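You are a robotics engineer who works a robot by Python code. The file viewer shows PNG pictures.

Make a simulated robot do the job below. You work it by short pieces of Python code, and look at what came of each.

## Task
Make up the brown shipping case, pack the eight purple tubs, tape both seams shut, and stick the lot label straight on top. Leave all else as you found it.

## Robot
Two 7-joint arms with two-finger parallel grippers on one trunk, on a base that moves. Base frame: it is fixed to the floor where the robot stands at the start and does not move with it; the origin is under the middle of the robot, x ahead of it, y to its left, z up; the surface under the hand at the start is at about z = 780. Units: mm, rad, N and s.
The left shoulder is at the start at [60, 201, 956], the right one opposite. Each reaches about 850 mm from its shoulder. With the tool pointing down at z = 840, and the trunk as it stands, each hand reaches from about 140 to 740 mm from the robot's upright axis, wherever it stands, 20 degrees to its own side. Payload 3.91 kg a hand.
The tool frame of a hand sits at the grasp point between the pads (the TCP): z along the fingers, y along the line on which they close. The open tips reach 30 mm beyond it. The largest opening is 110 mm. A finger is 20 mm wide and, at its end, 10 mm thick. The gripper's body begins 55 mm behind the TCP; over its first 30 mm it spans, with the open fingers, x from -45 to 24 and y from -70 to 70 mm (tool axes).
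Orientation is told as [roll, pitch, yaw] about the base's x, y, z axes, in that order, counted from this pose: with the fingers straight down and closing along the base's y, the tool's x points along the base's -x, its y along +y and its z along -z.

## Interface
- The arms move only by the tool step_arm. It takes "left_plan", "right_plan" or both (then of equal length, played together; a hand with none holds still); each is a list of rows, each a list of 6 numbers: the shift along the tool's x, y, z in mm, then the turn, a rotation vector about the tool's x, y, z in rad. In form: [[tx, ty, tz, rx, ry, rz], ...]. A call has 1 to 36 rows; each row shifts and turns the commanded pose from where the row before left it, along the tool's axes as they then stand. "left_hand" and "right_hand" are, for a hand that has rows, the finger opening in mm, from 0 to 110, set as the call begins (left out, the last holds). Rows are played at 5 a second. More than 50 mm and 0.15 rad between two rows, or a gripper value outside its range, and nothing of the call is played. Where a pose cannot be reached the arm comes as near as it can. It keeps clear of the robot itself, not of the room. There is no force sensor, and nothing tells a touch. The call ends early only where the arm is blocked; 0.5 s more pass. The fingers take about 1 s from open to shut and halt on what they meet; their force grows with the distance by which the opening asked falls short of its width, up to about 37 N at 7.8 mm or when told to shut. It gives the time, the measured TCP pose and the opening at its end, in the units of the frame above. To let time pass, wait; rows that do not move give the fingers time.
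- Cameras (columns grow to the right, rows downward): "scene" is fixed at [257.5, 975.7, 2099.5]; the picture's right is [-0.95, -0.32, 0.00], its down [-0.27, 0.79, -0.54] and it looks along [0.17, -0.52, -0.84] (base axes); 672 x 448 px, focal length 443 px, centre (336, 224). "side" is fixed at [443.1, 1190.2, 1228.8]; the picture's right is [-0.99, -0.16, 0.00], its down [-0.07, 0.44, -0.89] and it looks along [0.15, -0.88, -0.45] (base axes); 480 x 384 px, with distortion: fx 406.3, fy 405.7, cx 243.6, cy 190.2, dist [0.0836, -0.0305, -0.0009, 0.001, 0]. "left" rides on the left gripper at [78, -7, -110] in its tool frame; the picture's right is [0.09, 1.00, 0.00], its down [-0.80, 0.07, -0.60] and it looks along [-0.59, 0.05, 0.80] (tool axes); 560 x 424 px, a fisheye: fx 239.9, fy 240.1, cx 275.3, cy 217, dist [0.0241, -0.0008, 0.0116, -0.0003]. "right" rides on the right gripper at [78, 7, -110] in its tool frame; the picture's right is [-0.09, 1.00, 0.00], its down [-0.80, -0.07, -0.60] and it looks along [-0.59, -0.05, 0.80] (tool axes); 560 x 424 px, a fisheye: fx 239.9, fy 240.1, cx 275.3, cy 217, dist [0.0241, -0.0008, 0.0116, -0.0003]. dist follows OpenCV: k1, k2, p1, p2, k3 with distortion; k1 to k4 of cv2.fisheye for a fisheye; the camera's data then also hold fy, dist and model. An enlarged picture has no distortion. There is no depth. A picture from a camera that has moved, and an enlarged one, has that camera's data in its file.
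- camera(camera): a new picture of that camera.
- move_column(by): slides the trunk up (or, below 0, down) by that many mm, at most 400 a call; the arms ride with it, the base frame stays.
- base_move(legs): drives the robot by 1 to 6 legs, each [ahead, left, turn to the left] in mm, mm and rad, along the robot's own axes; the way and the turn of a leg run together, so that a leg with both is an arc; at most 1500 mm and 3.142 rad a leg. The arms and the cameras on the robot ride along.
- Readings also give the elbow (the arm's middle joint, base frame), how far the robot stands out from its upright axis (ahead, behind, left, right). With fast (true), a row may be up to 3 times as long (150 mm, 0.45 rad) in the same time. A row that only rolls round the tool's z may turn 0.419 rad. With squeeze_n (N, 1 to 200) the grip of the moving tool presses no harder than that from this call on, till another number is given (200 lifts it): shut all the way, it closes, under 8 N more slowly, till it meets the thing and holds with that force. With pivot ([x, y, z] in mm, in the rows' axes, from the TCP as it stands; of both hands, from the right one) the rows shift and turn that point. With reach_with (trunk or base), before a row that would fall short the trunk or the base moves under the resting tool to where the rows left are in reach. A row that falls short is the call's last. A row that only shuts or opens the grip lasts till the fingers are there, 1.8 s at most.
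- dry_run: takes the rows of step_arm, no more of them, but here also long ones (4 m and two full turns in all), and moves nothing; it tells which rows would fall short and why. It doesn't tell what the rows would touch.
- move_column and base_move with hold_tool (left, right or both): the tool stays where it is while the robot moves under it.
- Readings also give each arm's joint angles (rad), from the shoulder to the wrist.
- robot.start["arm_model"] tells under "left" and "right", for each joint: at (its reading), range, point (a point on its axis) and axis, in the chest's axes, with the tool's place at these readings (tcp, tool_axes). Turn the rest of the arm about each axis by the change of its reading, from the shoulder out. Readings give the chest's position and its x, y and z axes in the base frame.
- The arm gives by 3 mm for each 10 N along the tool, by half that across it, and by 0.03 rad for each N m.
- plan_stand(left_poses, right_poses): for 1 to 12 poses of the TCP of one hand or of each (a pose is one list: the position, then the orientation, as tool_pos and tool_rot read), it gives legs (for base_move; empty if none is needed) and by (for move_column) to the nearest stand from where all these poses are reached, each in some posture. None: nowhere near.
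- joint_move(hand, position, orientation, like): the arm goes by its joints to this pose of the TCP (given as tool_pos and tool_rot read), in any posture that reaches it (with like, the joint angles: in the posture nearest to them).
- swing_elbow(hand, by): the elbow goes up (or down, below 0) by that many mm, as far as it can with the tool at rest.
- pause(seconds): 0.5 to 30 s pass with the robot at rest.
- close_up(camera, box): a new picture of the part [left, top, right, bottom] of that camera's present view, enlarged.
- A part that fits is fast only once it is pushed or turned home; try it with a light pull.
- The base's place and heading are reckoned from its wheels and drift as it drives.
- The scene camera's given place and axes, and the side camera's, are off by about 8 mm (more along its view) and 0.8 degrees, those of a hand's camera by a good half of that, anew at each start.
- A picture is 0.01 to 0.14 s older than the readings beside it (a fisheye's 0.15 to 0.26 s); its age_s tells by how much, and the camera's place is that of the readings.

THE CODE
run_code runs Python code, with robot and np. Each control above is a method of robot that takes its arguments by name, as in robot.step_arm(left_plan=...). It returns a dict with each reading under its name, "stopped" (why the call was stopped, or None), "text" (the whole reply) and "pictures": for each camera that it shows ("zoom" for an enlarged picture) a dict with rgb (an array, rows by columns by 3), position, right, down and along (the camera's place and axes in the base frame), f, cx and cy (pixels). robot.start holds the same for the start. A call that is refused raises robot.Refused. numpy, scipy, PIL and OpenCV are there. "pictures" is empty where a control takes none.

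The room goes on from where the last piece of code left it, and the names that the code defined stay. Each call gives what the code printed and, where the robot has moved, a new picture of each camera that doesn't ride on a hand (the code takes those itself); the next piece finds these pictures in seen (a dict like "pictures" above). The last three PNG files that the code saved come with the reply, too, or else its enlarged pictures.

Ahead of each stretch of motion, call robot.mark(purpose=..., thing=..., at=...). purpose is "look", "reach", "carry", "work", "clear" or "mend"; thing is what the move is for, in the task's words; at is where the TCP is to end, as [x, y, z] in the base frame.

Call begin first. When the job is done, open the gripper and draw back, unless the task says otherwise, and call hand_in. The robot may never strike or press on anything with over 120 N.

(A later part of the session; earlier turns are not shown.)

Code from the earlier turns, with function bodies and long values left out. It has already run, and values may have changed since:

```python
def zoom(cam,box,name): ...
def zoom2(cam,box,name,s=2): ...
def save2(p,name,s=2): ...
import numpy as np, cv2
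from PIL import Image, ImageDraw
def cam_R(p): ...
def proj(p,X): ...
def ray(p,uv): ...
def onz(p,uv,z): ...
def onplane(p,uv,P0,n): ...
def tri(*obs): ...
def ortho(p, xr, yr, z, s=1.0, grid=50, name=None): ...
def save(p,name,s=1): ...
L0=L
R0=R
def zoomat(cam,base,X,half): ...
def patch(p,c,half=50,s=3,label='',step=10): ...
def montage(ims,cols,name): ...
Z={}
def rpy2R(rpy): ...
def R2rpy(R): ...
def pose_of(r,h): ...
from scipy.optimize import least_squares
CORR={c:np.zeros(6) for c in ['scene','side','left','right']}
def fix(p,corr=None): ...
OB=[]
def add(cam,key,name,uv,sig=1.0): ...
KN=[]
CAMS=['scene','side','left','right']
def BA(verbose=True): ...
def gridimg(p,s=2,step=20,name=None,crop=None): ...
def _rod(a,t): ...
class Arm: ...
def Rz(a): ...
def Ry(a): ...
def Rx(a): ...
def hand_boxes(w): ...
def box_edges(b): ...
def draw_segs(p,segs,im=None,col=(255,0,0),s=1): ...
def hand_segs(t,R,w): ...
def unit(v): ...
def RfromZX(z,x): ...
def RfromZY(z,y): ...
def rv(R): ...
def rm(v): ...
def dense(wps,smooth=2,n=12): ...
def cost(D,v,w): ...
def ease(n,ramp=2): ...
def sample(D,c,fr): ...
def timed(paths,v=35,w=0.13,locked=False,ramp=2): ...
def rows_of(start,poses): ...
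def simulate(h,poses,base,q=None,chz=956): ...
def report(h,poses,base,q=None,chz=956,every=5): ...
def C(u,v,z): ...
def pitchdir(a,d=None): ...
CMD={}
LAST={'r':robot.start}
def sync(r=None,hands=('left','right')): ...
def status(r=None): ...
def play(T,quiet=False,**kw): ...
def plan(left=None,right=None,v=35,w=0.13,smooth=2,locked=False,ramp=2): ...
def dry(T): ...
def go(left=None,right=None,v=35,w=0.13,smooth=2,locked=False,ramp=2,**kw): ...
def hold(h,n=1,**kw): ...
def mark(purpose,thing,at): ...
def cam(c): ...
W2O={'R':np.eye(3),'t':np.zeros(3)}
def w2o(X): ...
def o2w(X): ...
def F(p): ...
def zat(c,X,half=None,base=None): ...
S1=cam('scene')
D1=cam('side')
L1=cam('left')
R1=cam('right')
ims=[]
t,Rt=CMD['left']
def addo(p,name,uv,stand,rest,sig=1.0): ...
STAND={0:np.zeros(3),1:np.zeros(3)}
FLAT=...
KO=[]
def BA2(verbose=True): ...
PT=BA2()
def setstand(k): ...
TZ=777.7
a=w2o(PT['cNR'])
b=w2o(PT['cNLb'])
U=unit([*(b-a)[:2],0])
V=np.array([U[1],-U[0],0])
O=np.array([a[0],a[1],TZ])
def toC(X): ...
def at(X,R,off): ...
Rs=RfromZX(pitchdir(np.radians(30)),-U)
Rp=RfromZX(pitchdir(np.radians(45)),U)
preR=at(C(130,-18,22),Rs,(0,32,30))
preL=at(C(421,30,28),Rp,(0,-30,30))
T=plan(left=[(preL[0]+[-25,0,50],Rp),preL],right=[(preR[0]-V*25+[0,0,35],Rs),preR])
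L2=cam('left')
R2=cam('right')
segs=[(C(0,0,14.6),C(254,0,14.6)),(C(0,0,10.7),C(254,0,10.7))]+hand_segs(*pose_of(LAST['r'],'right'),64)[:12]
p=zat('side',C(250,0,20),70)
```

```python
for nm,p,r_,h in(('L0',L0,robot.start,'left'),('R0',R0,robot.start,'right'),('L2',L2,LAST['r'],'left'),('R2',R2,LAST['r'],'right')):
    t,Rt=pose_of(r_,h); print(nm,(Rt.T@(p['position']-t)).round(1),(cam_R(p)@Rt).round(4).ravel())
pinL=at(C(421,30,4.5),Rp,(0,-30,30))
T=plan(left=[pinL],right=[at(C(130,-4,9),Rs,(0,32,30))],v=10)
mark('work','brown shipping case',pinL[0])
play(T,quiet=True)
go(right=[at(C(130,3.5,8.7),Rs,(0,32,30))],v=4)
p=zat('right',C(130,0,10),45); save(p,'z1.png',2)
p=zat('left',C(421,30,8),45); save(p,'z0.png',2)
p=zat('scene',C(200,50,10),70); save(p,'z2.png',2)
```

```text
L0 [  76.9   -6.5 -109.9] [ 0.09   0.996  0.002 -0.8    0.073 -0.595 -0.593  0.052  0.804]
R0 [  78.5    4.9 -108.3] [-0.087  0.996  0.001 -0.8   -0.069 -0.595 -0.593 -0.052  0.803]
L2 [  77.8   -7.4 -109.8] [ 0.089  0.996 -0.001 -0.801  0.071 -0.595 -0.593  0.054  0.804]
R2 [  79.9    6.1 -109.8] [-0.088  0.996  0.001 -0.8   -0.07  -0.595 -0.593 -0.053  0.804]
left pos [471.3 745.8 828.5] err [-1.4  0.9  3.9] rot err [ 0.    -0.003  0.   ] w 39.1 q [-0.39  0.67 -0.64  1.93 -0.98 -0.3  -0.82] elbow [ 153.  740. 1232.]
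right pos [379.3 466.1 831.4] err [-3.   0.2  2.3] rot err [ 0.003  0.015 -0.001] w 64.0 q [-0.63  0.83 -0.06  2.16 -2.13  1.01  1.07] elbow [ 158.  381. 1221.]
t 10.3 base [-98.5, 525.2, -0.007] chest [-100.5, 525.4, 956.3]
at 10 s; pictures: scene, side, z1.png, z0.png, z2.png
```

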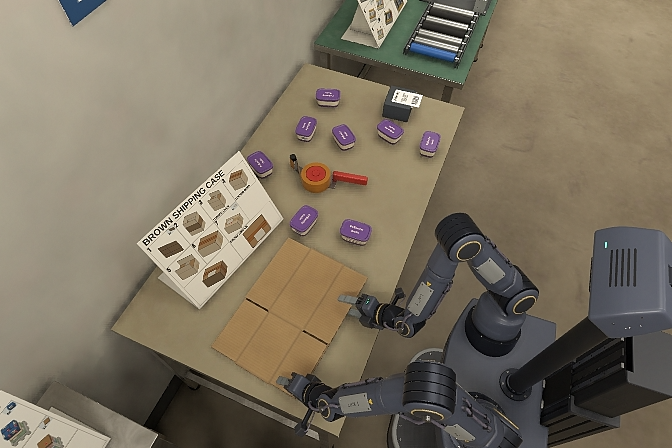

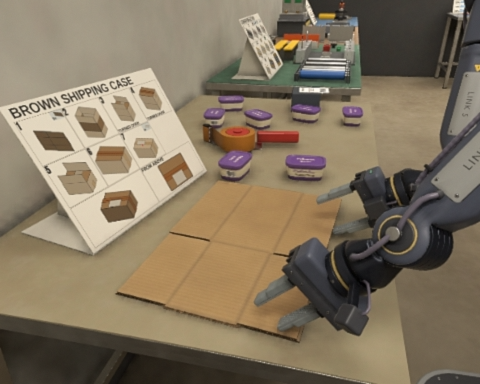

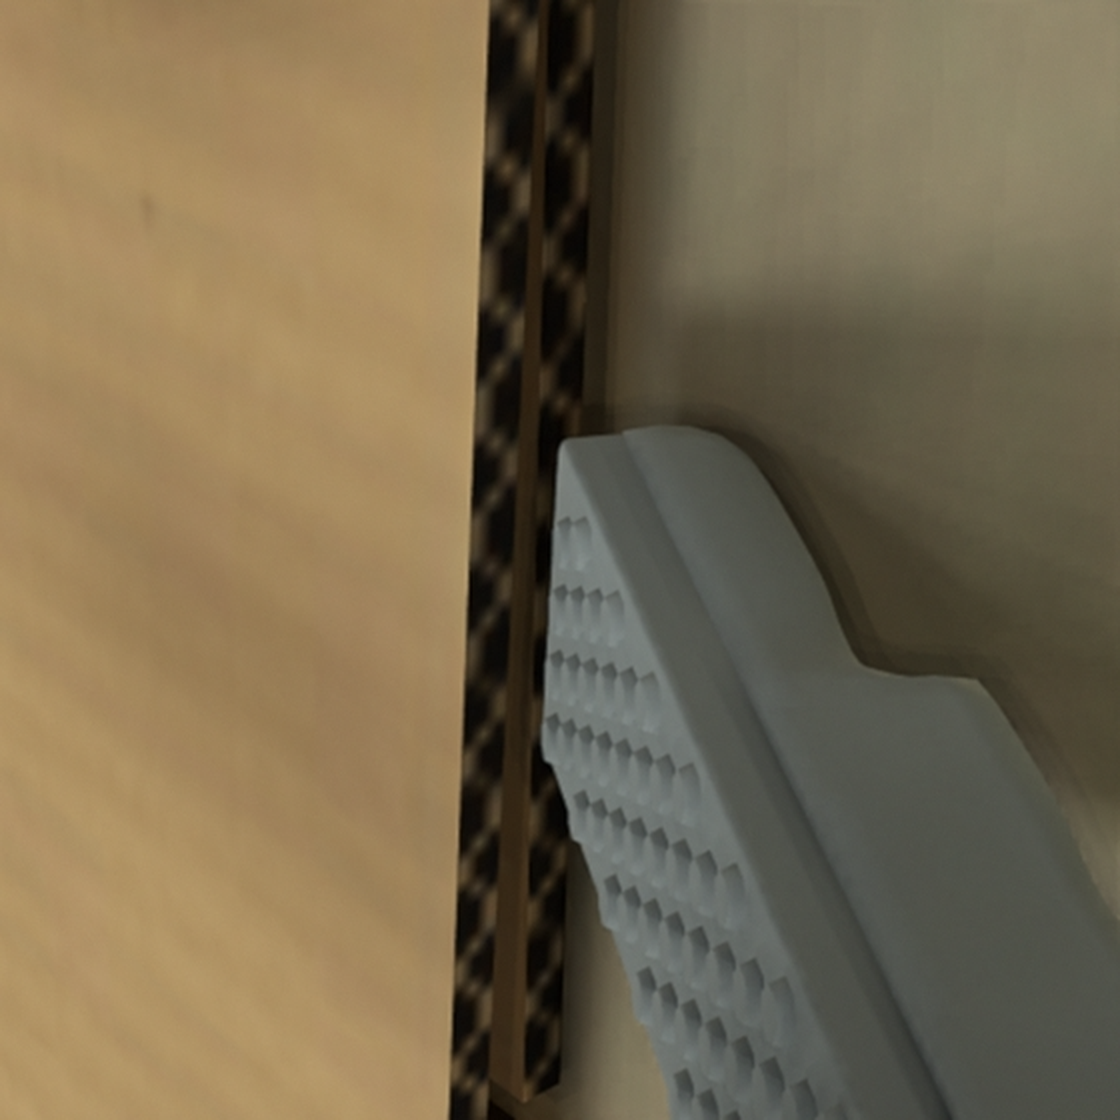

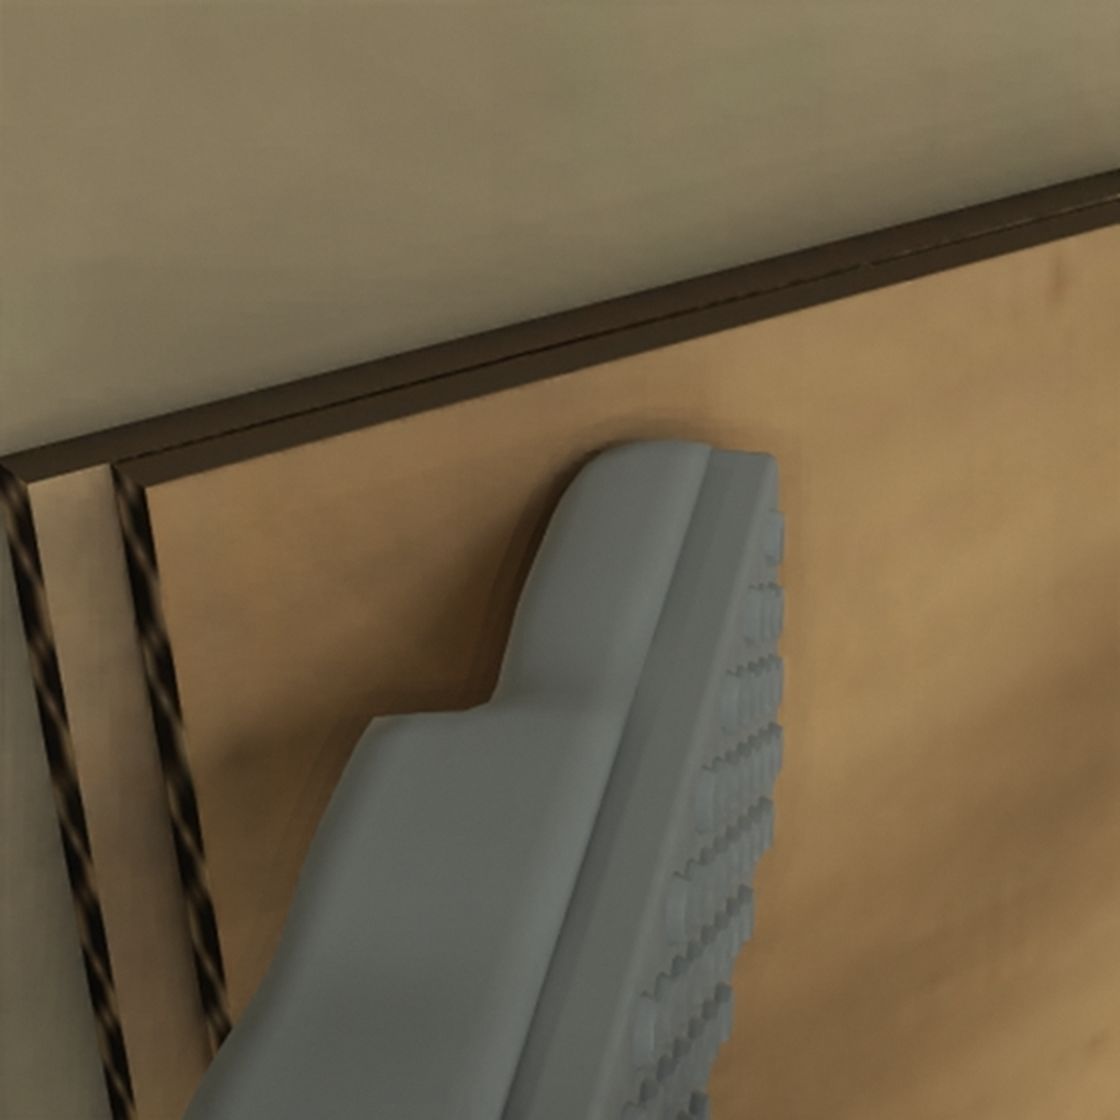

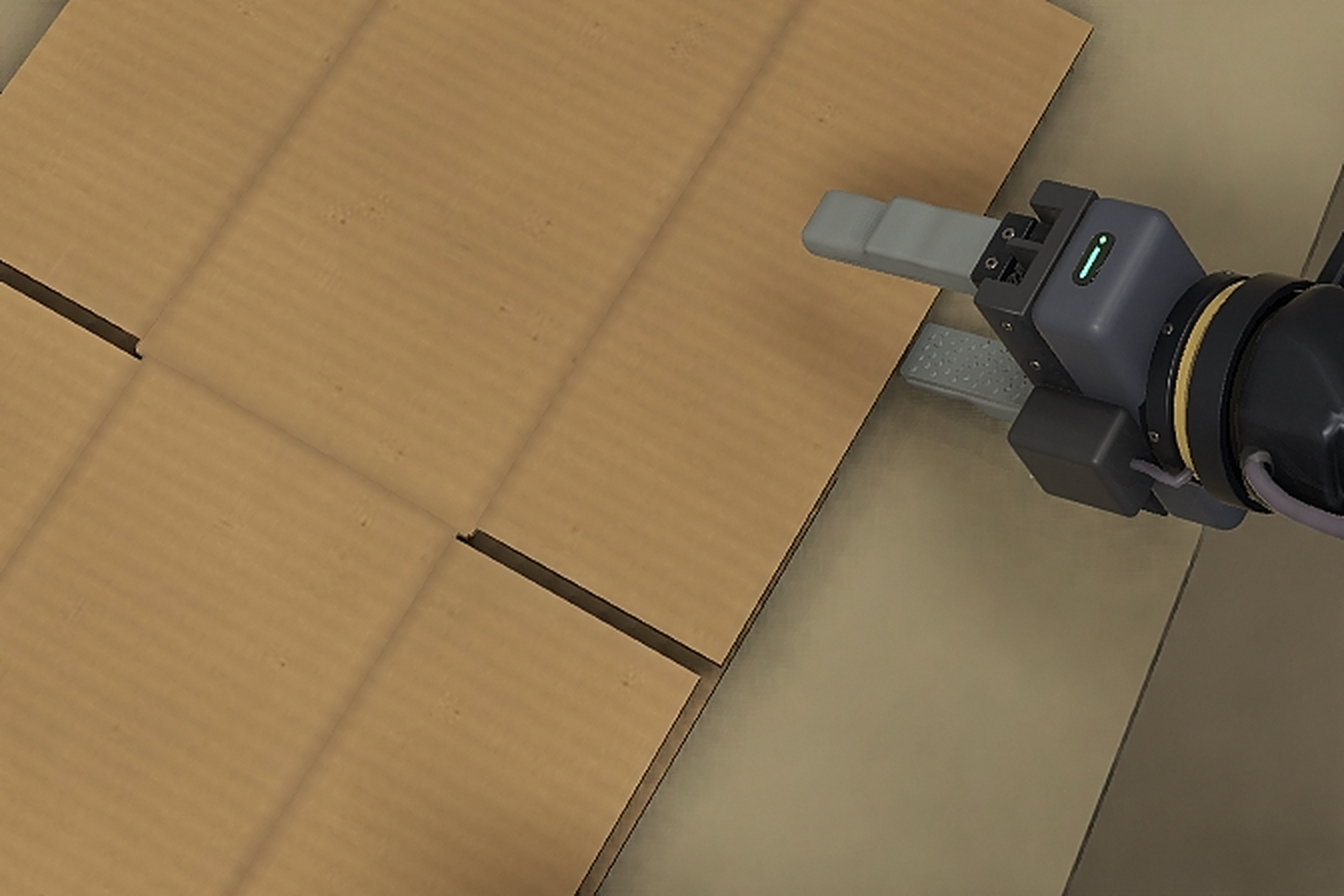

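```python
tipR=lambda v,z: at(C(130,v,z),Rs,(0,32,30))
mark('reach','top flap of the case',tipR(26,17)[0])
go(right=[tipR(6,10.3),tipR(7,13),tipR(10,17)],v=3,smooth=0,ramp=1)
p=zat('right',C(130,0,14),45); save(p,'z1.png',1.5)
p=zat('scene',C(200,50,10),70); save(p,'z2.png',2)
```

```text
left pos [471.8 745.1 829.6] err [-0.9  0.2  5. ] rot err [ 0.    -0.003  0.001] w 39.1 q [-0.39  0.67 -0.65  1.93 -0.97 -0.3  -0.82] elbow [ 155.  740. 1233.]
right pos [388.6 464.8 837.1] err [-0.1  0.1 -0.3] rot err [ 0.001  0.006 -0.003] w 64.7 q [-0.62  0.81 -0.07  2.15 -2.13  1.    1.05] elbow [ 156.  375. 1223.]
t 11.7 base [-98.4, 525.1, -0.007] chest [-99.4, 524.8, 956.1]
at 12 s; pictures: scene, side, z1.png, z2.png
```

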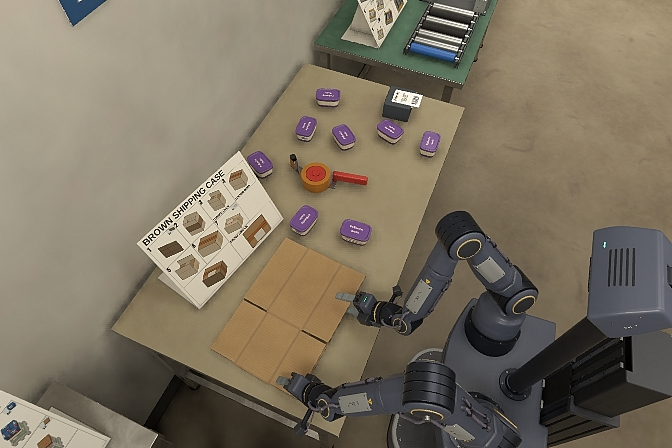

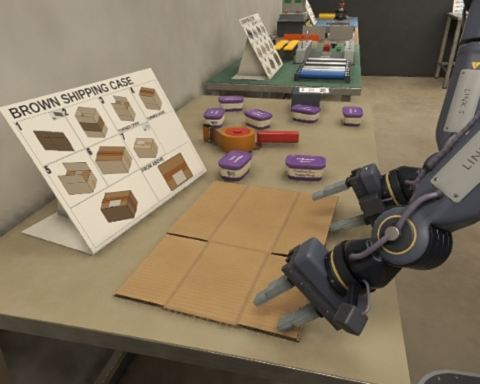

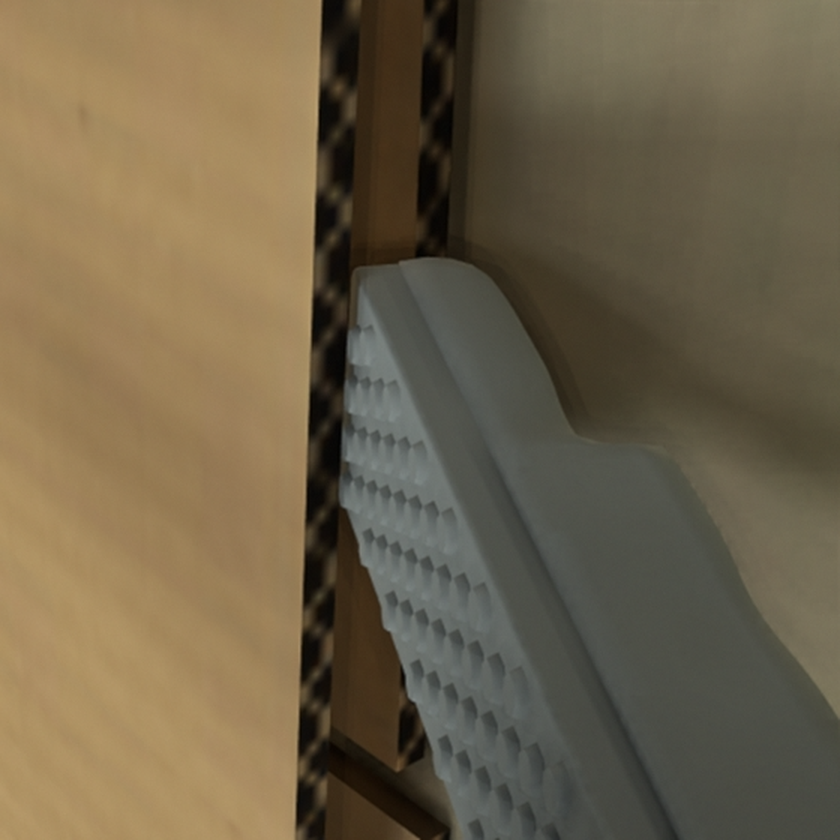

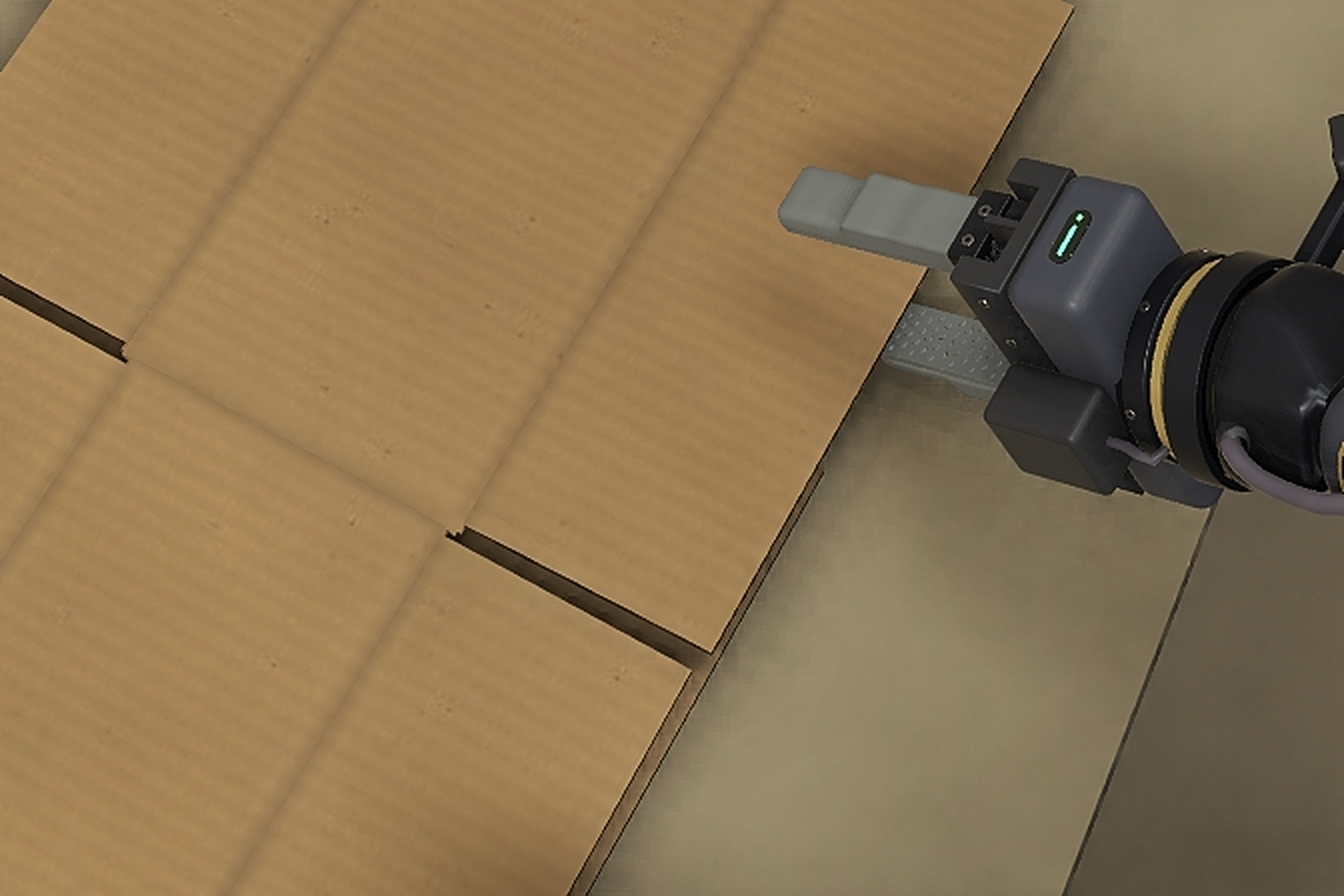

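```python
S=cam('scene'); D=cam('side'); Rr=cam('right'); Ll=cam('left')
ims=[]; ZZ={}
for c,b in(('scene',S),('side',D)):
    for n in ['cNR','cFR','sN','cFLb']:
        X=w2o(PT[n])+V*5; p=zat(c,X,None,b); ZZ[c,n]=p
        ims.append(patch(p,proj(F(p),X),60,3,f'{c} {n}'))
montage(ims,4,'z0.png'); save(Rr,'z1.png',2)
```

```text
at 12 s; pictures: z0.png, z1.png
```

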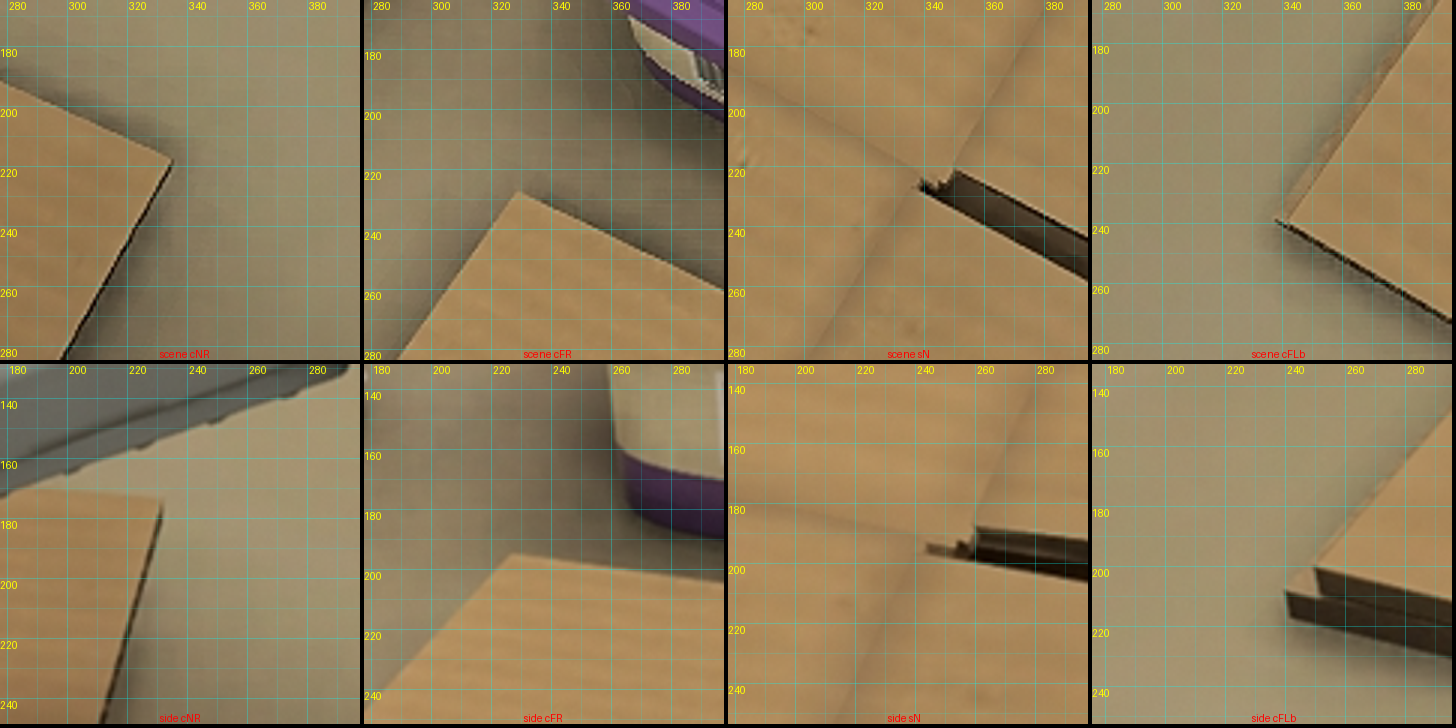

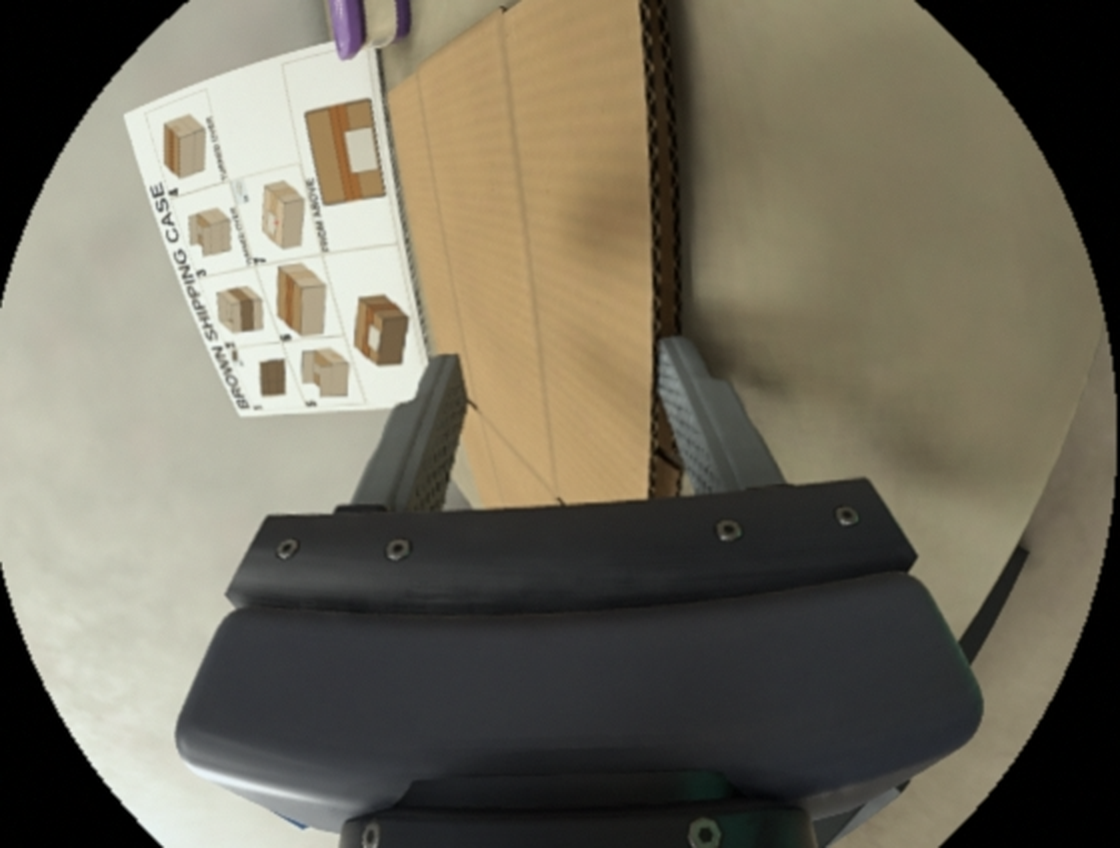

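```python
for n,a,b in [('cNR',(335,218),(232,173.5)),('cFR',(329,227.5),(226.5,194.5)),('sN',(337.5,227.5),(243.5,193)),('cFLb',(337.5,239),(239.5,208))]:
    X,e=tri((F(ZZ['scene',n]),a),(F(ZZ['side',n]),b)); print(n,toC(X).round(1),'was',toC(w2o(PT[n])).round(1),e)
```

```text
cNR [-0.4  7.9 20.4] was [ 0.   0.  14.6] [0.2, 0.2]
cFR [  5.2 315.1  15.2] was [  0.4 307.2  14.7] [0.2, 0.2]
sN [261.1  96.6  15.6] was [259.9  93.7  13.9] [0.2, 0.2]
cFLb [438.4 307.4   4.2] was [433.3 307.3   3.7] [0.0, 0.0]
at 12 s; pictures: none, as the robot has not moved
```

```python
pin=lambda u,v,z: at(C(u,v,z),Rp,(0,-30,30))
mark('mend','brown shipping case',pin(295,48,5.5)[0])
go(left=[pin(418,30,30),pin(298,48,34),pin(295,48,18),pin(295,48,5.5)],v=22,quiet=True)
mark('reach','top flap of the case',tipR(33,17)[0])
go(right=[tipR(14,18),tipR(33,17)],v=7,smooth=0,ramp=1)
p=zat('right',C(130,20,24),60); save(p,'z1.png',1.5)
p=zat('scene',C(200,50,10),70); save(p,'z2.png',2)
```

```text
left pos [469.6 615.2 831.3] err [ 2.9 -2.6  5.7] rot err [-0.008 -0.015  0.001] w 38.4 q [-0.81  0.87 -0.79  1.92 -0.63 -0.25 -0.77] elbow [ 137.  624. 1225.]
right pos [408.9 458.1 836.5] err [-2.4 -2.3 -0.9] rot err [-0.002  0.009 -0.   ] w 65.0 q [-0.59  0.82 -0.08  2.1  -2.15  0.95  1.01] elbow [ 164.  371. 1221.]
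t 15.4 base [-98.4, 525.2, -0.007] chest [-100.9, 524.9, 956.1]
at 15 s; pictures: scene, side, z1.png, z2.png
```

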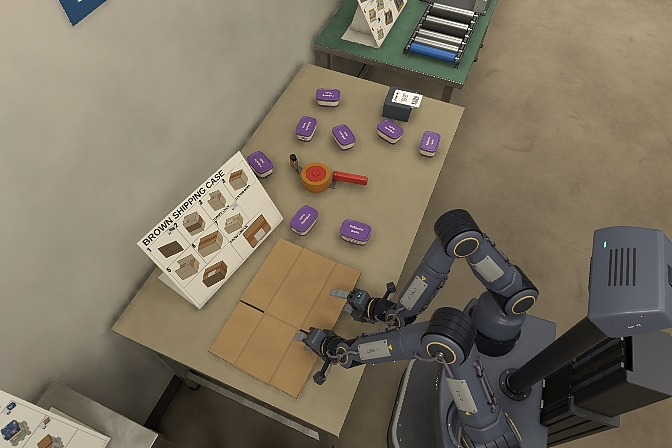

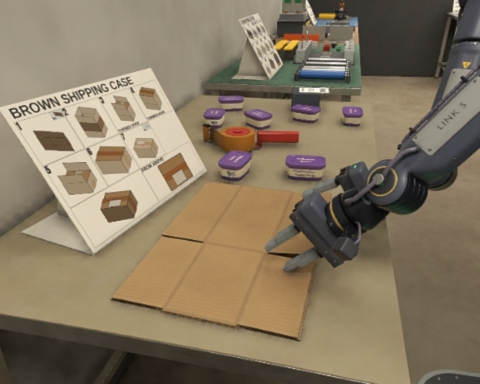

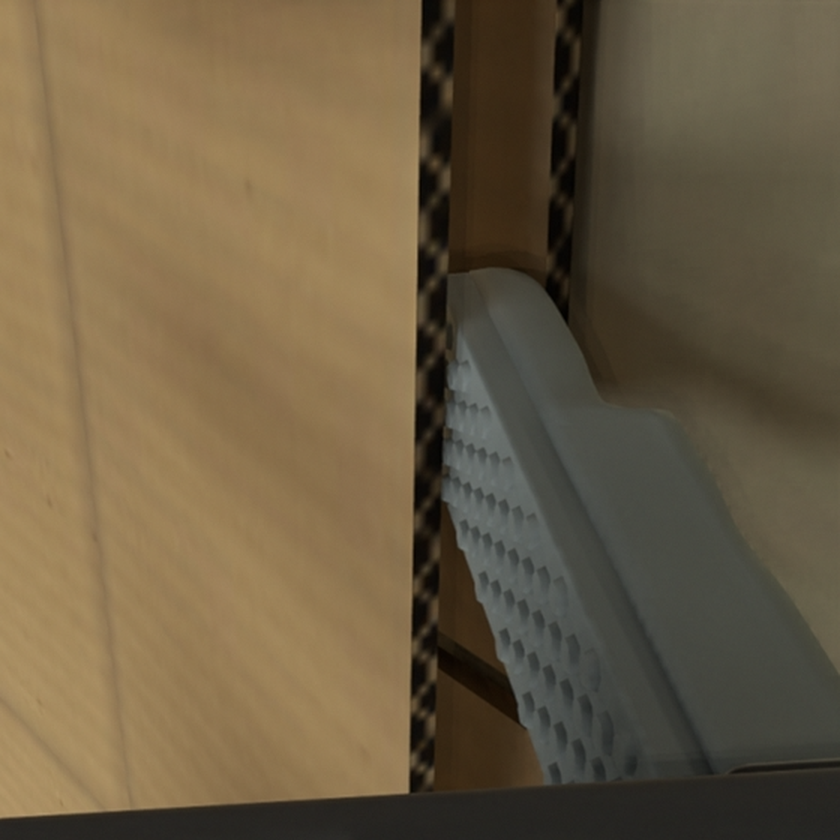

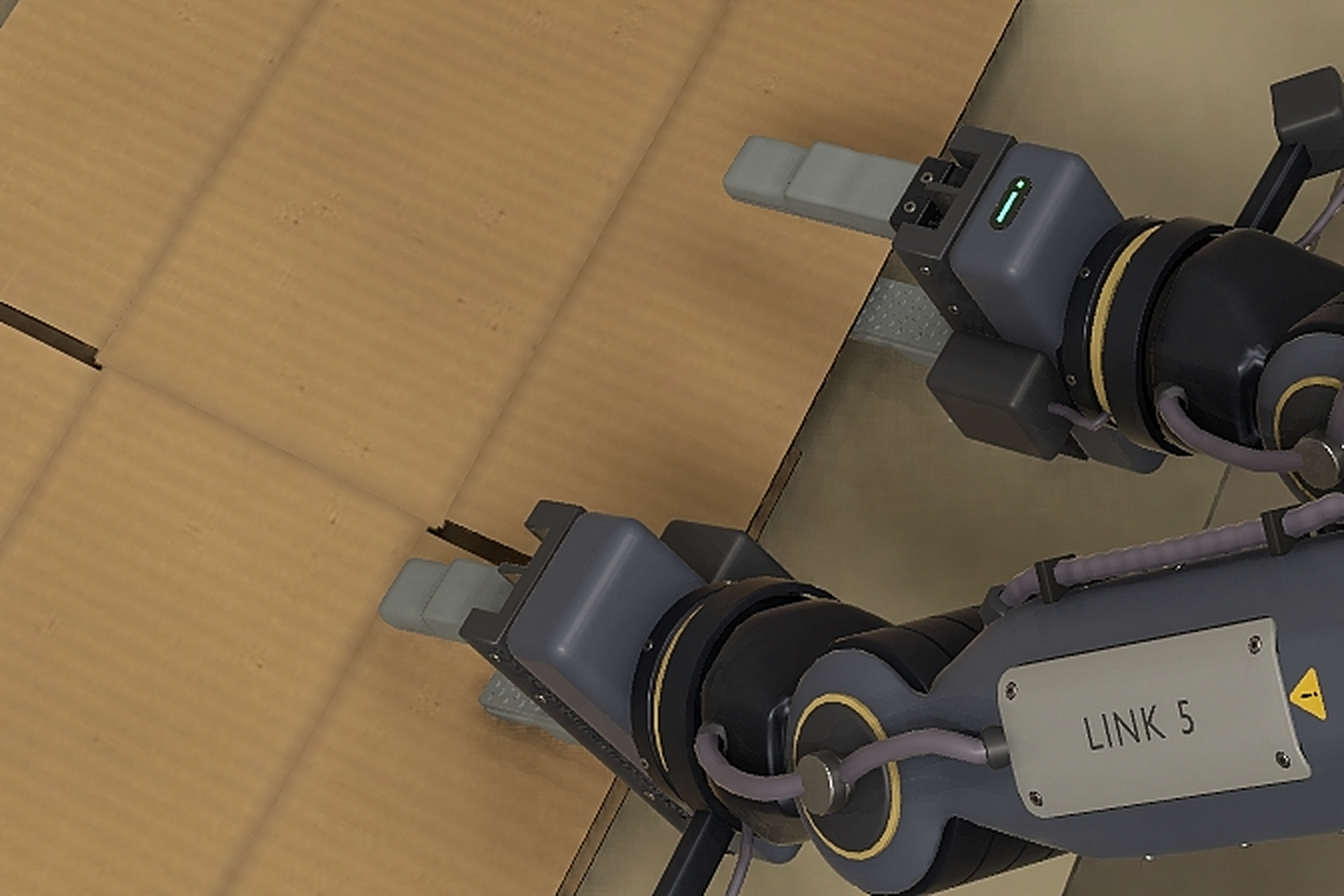

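```python
def look(pts,cams=('scene','side'),name='z0.png',half=60,s=3,cols=4,zh=None):
    global ZZ
    B={c:cam(c) for c in cams}; ims=[]; ZZ={}
    for c in cams:
        for n,X in pts.items():
            p=zat(c,X,zh,B[c]); ZZ[c,n]=p
            ims.append(patch(p,proj(F(p),np.array(X,float)),half,s,f'{c} {n}'))
    montage(ims,cols,name)
def T3(n,**uv):
    X,e=tri(*[(F(ZZ[c,n]),v) for c,v in uv.items()]); print(n,X.round(1),e); return X
look({'cNR':C(0,25,25),'cFR':C(18,332,15),'sF':C(268,225,14),'cFLb':C(450,305,4)})
```

```text
at 15 s; pictures: z0.png
```

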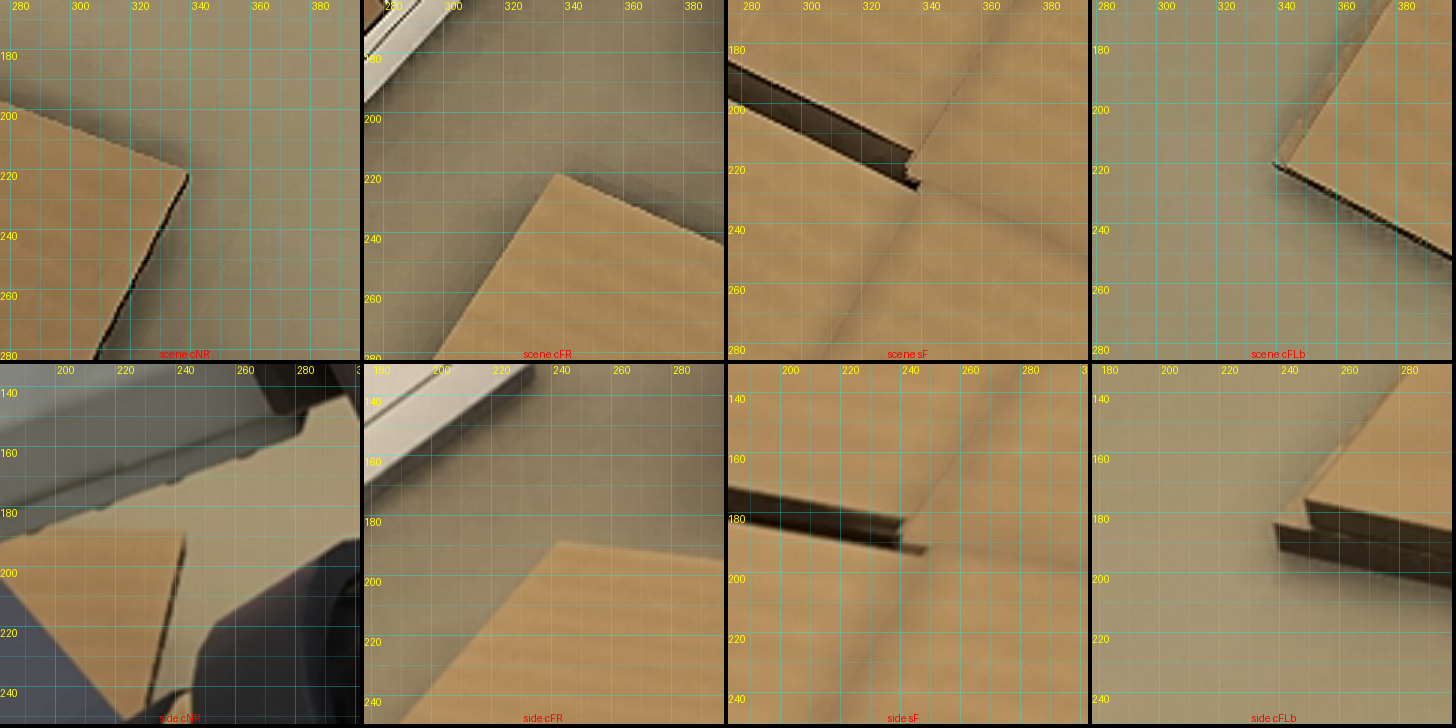

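```python
a=T3('cNR',scene=(339.5,220.5),side=(243.5,188.5)); b=T3('cFR',scene=(338,220),side=(242,189)); c=T3('cFLb',scene=(339,220),side=(238,184))
print(toC(a),toC(b),toC(c))
print('yaw change',np.degrees(np.arctan2(toC(b)[1]-toC(c)[1],toC(c)[0]-toC(b)[0])))
t,Rt=pose_of(LAST['r'],'right'); print('tip',toC(t+Rt@[0,32.3,30]))
```

```text
cNR [388.2 329.9 803.4] [0.1, 0.1]
cFR [692.6 289.4 791.7] [0.1, 0.1]
cFLb [749.5 719.3 781.7] [0.0, 0.0]
[-2.539 24.835 25.703] [ 14.803 331.396  13.962] [447.735 306.735   3.994]
yaw change 3.260192645742038
tip [127.116  30.618  15.749]
at 15 s; pictures: none, as the robot has not moved
```

```python
import inspect
PT['_z']=np.zeros(3)
_old=BA2
src=None
def BA2(verbose=True,TABLE=779.7):
    names=sorted({o[1] for o in OB}); stands=[k for k in STAND if k]; rests=sorted({(o[0]['rest'],o[0]['cam']) for o in OB if o[0]['cam'] in('left','right')})
    X0={n:PT[n] if n in PT else tri(*[(fix(o[0]),o[2]) for o in OB if o[1]==n])[0] for n in names}
    x0=np.concatenate([CORR[c] for c in CAMS]+[STAND[k] for k in stands]+[np.zeros(6*len(rests))]+[X0[n] for n in names])
    i1=24; i2=i1+3*len(stands); i3=i2+6*len(rests)
    def un(x):
        return ({c:x[6*i:6*i+6] for i,c in enumerate(CAMS)},{0:np.zeros(3),**{k:x[i1+3*i:i1+3*i+3] for i,k in enumerate(stands)}},{k:x[i2+6*i:i2+6*i+6] for i,k in enumerate(rests)},{n:x[i3+3*i:i3+3*i+3] for i,n in enumerate(names)})
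    def res(x,det=False):
        C_,S_,N_,X=un(x); r=[]
        for p,n,uv,s in OB:
            if p['cam'] in('left','right'):
                t=S_[p['stand']]; e=proj(fix(p,C_[p['cam']]+N_[p['rest'],p['cam']]),Rz(t[2])@X[n]+np.array([t[0],t[1],0]))-uv
            else: e=proj(fix(p,C_[p['cam']]),X[n])-uv
            r+=list(e/s)
            if det and np.linalg.norm(e)>2: print(p['cam'],p['rest'],n,e.round(1))
        for p,Xk,uv,s in KN:
            e=(proj(fix(p,C_[p['cam']]),Xk)-uv); r+=list(e/(s*(2 if p['cam']!='scene' else 1)))
        for p,Xk,uv,s,k in KO:
            t=S_[k]; e=proj(fix(p,C_[p['cam']]),Rz(-t[2])@(Xk-np.array([t[0],t[1],0])))-uv; r+=list(e/s)
            if det: print('KO',p['cam'],e.round(1))
        for c in CAMS:
            k=1 if c in('scene','side') else 0.6
            r+=list(C_[c][:3]/(k*np.array([5,5,12])))+list(C_[c][3:]/(k*0.009))
        for k in rests: r+=list(N_[k][:3]/0.9)+list(N_[k][3:]/0.0015)
        for a,b,dz in FLAT: r.append((X[a][2]-X[b][2]-dz)/0.6)
        r+=[(X['tNL'][2]-TABLE)/0.4,(X['cNLb'][2]-TABLE-3.8)/0.4]
        for k in stands: r+=list(S_[k]/np.array([20,20,0.02]))
        return np.array(r)
    sol=least_squares(res,x0,x_scale='jac',max_nfev=40)
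    if verbose: res(sol.x,True)
    C_,S_,N_,X=un(sol.x)
    for c in CAMS: CORR[c]=C_[c]; print(c,CORR[c][:3].round(1),np.degrees(CORR[c][3:]).round(2))
    for k in stands: STAND[k]=S_[k]; print('stand',k,S_[k])
    return X
PT=BA2(); setstand(1); TZ=779.7
a=T3('cNR',scene=(339.5,220.5),side=(243.5,188.5)); b=T3('cFR',scene=(338,220),side=(242,189)); c=T3('cFLb',scene=(339,220),side=(238,184))
U=unit([*(c-b)[:2],0]); V=np.array([U[1],-U[0],0]); O=b-307.3*V; O[2]=TZ
t,Rt=pose_of(LAST['r'],'right'); print('tip',toC(t+Rt@[0,32.3,30]),'cmd tip',toC(CMD['right'][0]+CMD['right'][1]@[0,32,30]),'cNR',toC(a),toC(b))
HV,HZ=90.0,12.4   # hinge of the top flap
def lowerpad(phi,pitch,depth,w):
    """pose with the flap's lower edge on the lower pad, 'depth' from the tip; flap raised by phi"""
    R=RfromZX(pitchdir(np.radians(pitch)),-U); ph=np.radians(phi)
    e=C(GU,HV-90*np.cos(ph)-1.9*np.sin(ph),HZ+90*np.sin(ph)-1.9*np.cos(ph))
    return at(e,R,(0,w/2,30-depth))
GU=toC(CMD['right'][0])[0]-1
for x in [(8,30,15,64),(20,30,15,64),(29,30,16,64),(30,30,34,64),(30,30,34,3.8)]: print(x,toC(lowerpad(*x)[0]))
print(toC(CMD['right'][0]))
```

```text
scene 0 sN [2.4 0.3]
scene [-0.7 -2.4  4.5] [ 0.05 -0.14  0.47]
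side [-2.  -7.5  4.1] [ 0.13  0.13 -0.37]
left [ 0.4 -1.6 11.6] [-0.07  0.18  0.07]
right [-1.6  1.9  1.3] [-0.16 -0.05  0.25]
stand 1 [-1.007  8.168 -0.007]
cNR [387.5 330.7 804.9] [0.1, 0.1]
cFR [690.9 290.2 793.2] [0.1, 0.1]
cFLb [747.8 718.8 783.5] [0.0, 0.0]
tip [128.592  15.146  13.749] cmd tip [131.337  17.687  15.   ] cNR [ 0.193  1.229 25.179] [ -0.    307.3    13.548]
(8, 30, 15, 64) [130.901   3.621  58.257]
(20, 30, 15, 64) [130.901   7.787  76.609]
(29, 30, 16, 64) [130.901  14.239  89.084]
(30, 30, 34, 64) [130.901  30.572  81.467]
(30, 30, 34, 3.8) [130.901  15.522  55.4  ]
[131.901   7.722  57.713]
at 15 s; pictures: none, as the robot has not moved
```

```python
mark('reach','top flap of the case',lowerpad(30,30,35,3.8)[0])
go(right=[lowerpad(16,30,16,64),lowerpad(24,30,16,64),lowerpad(31,30,18,64),lowerpad(31,30,35,64)],v=12,smooth=1,ramp=1,quiet=True)
p=zat('right',CMD['right'][0]+CMD['right'][1]@[0,30,10],60); save(p,'z1.png',1.5)
status()
p=zat('side',C(130,50,40),70); save(p,'z2.png',2)
```

```text
left pos [470.  614.8 831.4] err [ 3.3 -3.   5.8] rot err [-0.007 -0.017 -0.001] w 38.0 q [-0.81  0.87 -0.79  1.92 -0.63 -0.25 -0.77] elbow [ 137.  624. 1225.]
right pos [432.9 456.2 862.9] err [-2.5  0.   0.9] rot err [0.004 0.005 0.   ] w 65.0 q [-0.55  0.75 -0.1   2.05 -2.19  0.84  0.92] elbow [ 156.  349. 1227.]
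t 16.8 base [-98.5, 525.1, -0.007] chest [-101.3, 524.3, 956.0]
at 17 s; pictures: scene, side, z1.png, z2.png
```

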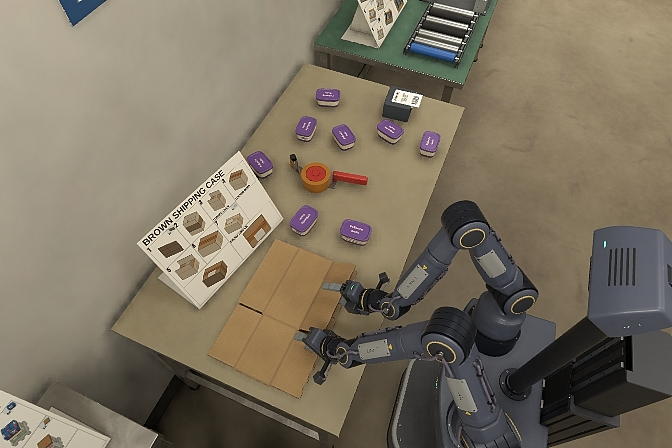

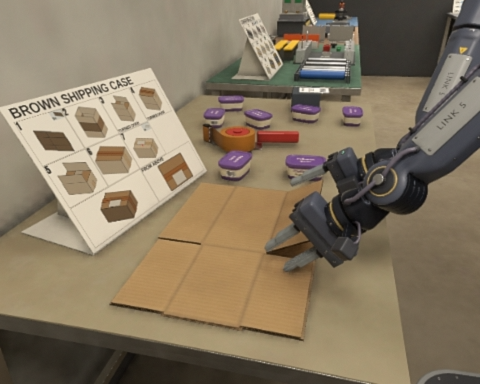

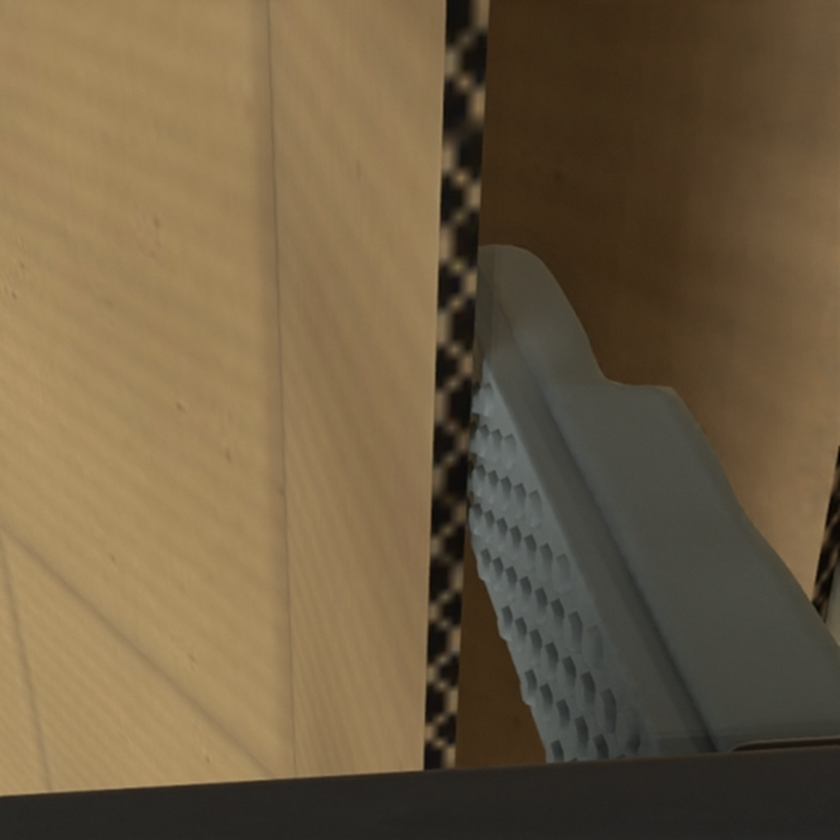

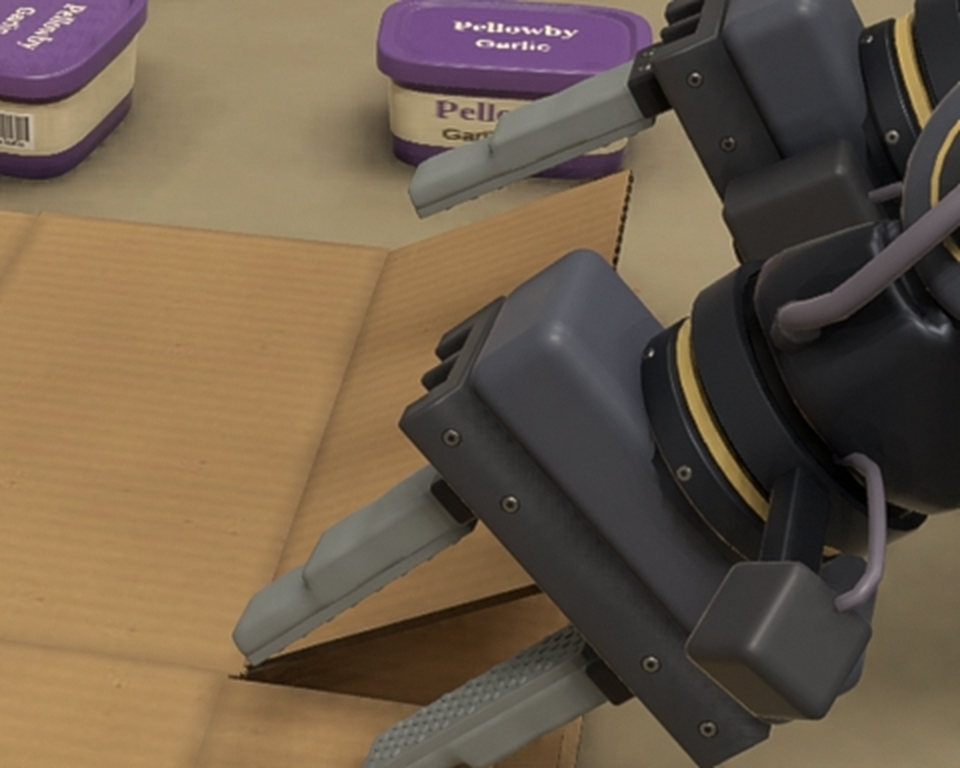

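```python
look({'cNR':C(-5,20,55),'cFR':C(8,318,14),'hR':C(0,99,14),'cFLb':C(440,305,4)})
```

```text
at 17 s; pictures: z0.png
```

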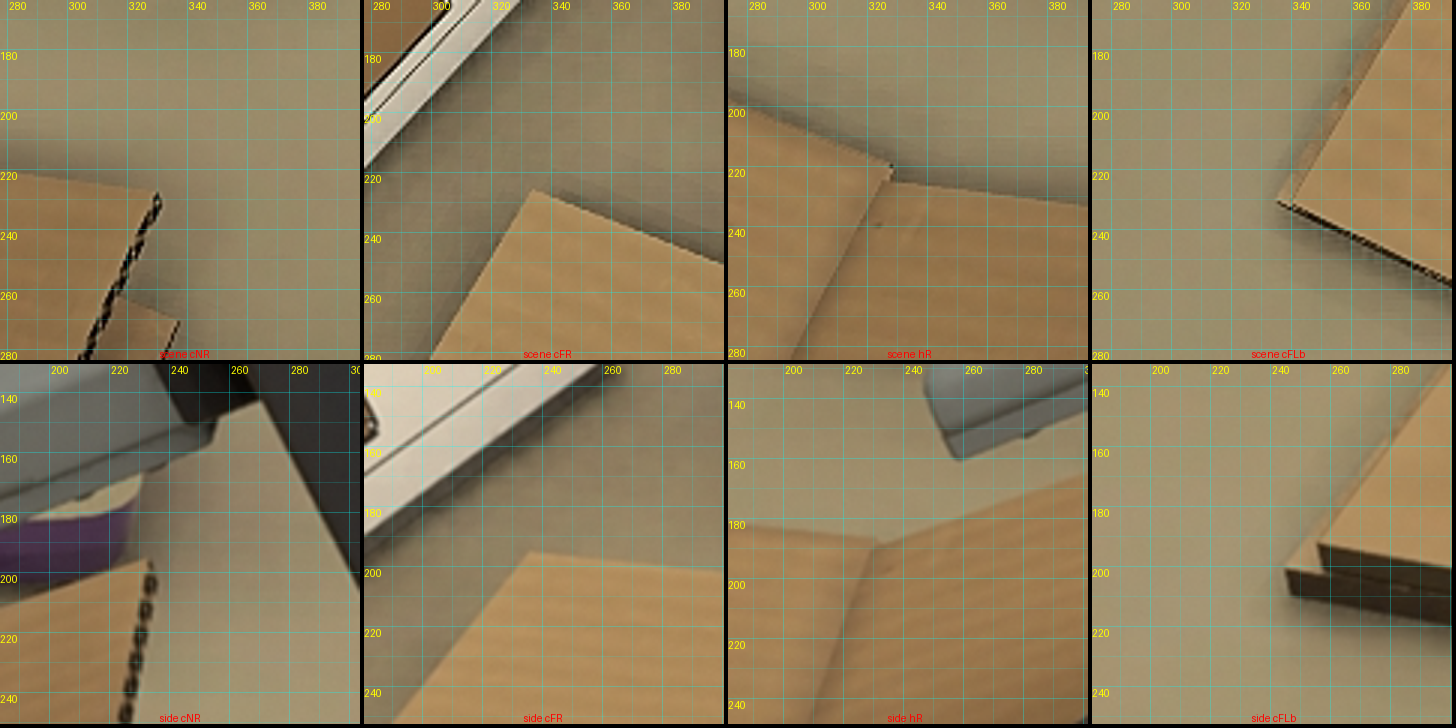

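```python
a=T3('cNR',scene=(329.5,227),side=(233,195.5)); b=T3('cFR',scene=(334,225.5),side=(235,195)); hh=T3('hR',scene=(325,224.5),side=(231.5,189.5)); c=T3('cFLb',scene=(335.5,230.5),side=(245,200.5))
Uo=U.copy()
U=unit([*(c-b)[:2],0]); V=np.array([U[1],-U[0],0]); O=b-307.3*V; O[2]=TZ
print('yaw change',np.degrees(np.arcsin(np.cross(Uo,U)[2])),U)
t,Rt=pose_of(LAST['r'],'right'); print('tip',toC(t+Rt@[0,32.3,30]),'cmd tip',toC(CMD['right'][0]+CMD['right'][1]@[0,32,30]),'cNR',toC(a),'hinge',toC(hh),toC(b))
print('flap angle',np.degrees(np.arctan2((a-hh)[2],-(a-hh)@V)),np.linalg.norm(a-hh))
```

```text
cNR [409.5 325.8 833.9] [0.0, 0.0]
cFR [704.5 299.1 793.7] [0.2, 0.2]
hR [488.6 319.3 794.1] [0.3, 0.3]
cFLb [744.1 729.4 783.7] [0.0, 0.0]
yaw change 2.3065337467098916 [0.092 0.996 0.   ]
tip [131.33   32.071  40.177] cmd tip [131.406  34.922  39.625] cNR [-0.439 11.138 54.212] hinge [ 0.39  90.521 14.436] [  0.    307.3    14.019]
flap angle 26.613858058617517 88.79418948553831
at 17 s; pictures: none, as the robot has not moved
```

```python
GU=131.4; HV,HZ=90.5,12.4
gR=lowerpad(28,28,27,3.8)
mark('reach','top flap of the case',gR[0])
T=plan(right=[gR],v=12,ramp=1); print(len(T['right']))
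T['right']+= [gR]*2
play(T,right_hand=0)
p=zat('side',C(130,50,40),70); save(p,'z2.png',2)
p=zat('right',CMD['right'][0],70); save(p,'z1.png',1.5)
```

```text
4
left pos [469.9 614.8 831.3] err [ 3.2 -3.   5.7] rot err [-0.007 -0.018 -0.001] w 37.7 q [-0.81  0.87 -0.79  1.92 -0.63 -0.25 -0.77] elbow [ 137.  626. 1225.]
right pos [418.2 456.5 835.3] err [-0.7 -0.8 -0.5] rot err [ 0.001 -0.012 -0.001] w 2.5 q [-0.52  0.83 -0.08  2.12 -2.37  0.97  1.09] elbow [ 172.  358. 1218.]
t 18.1 base [-98.4, 525.2, -0.007] chest [-101.0, 524.5, 956.1]
at 18 s; pictures: scene, side, z2.png, z1.png
```

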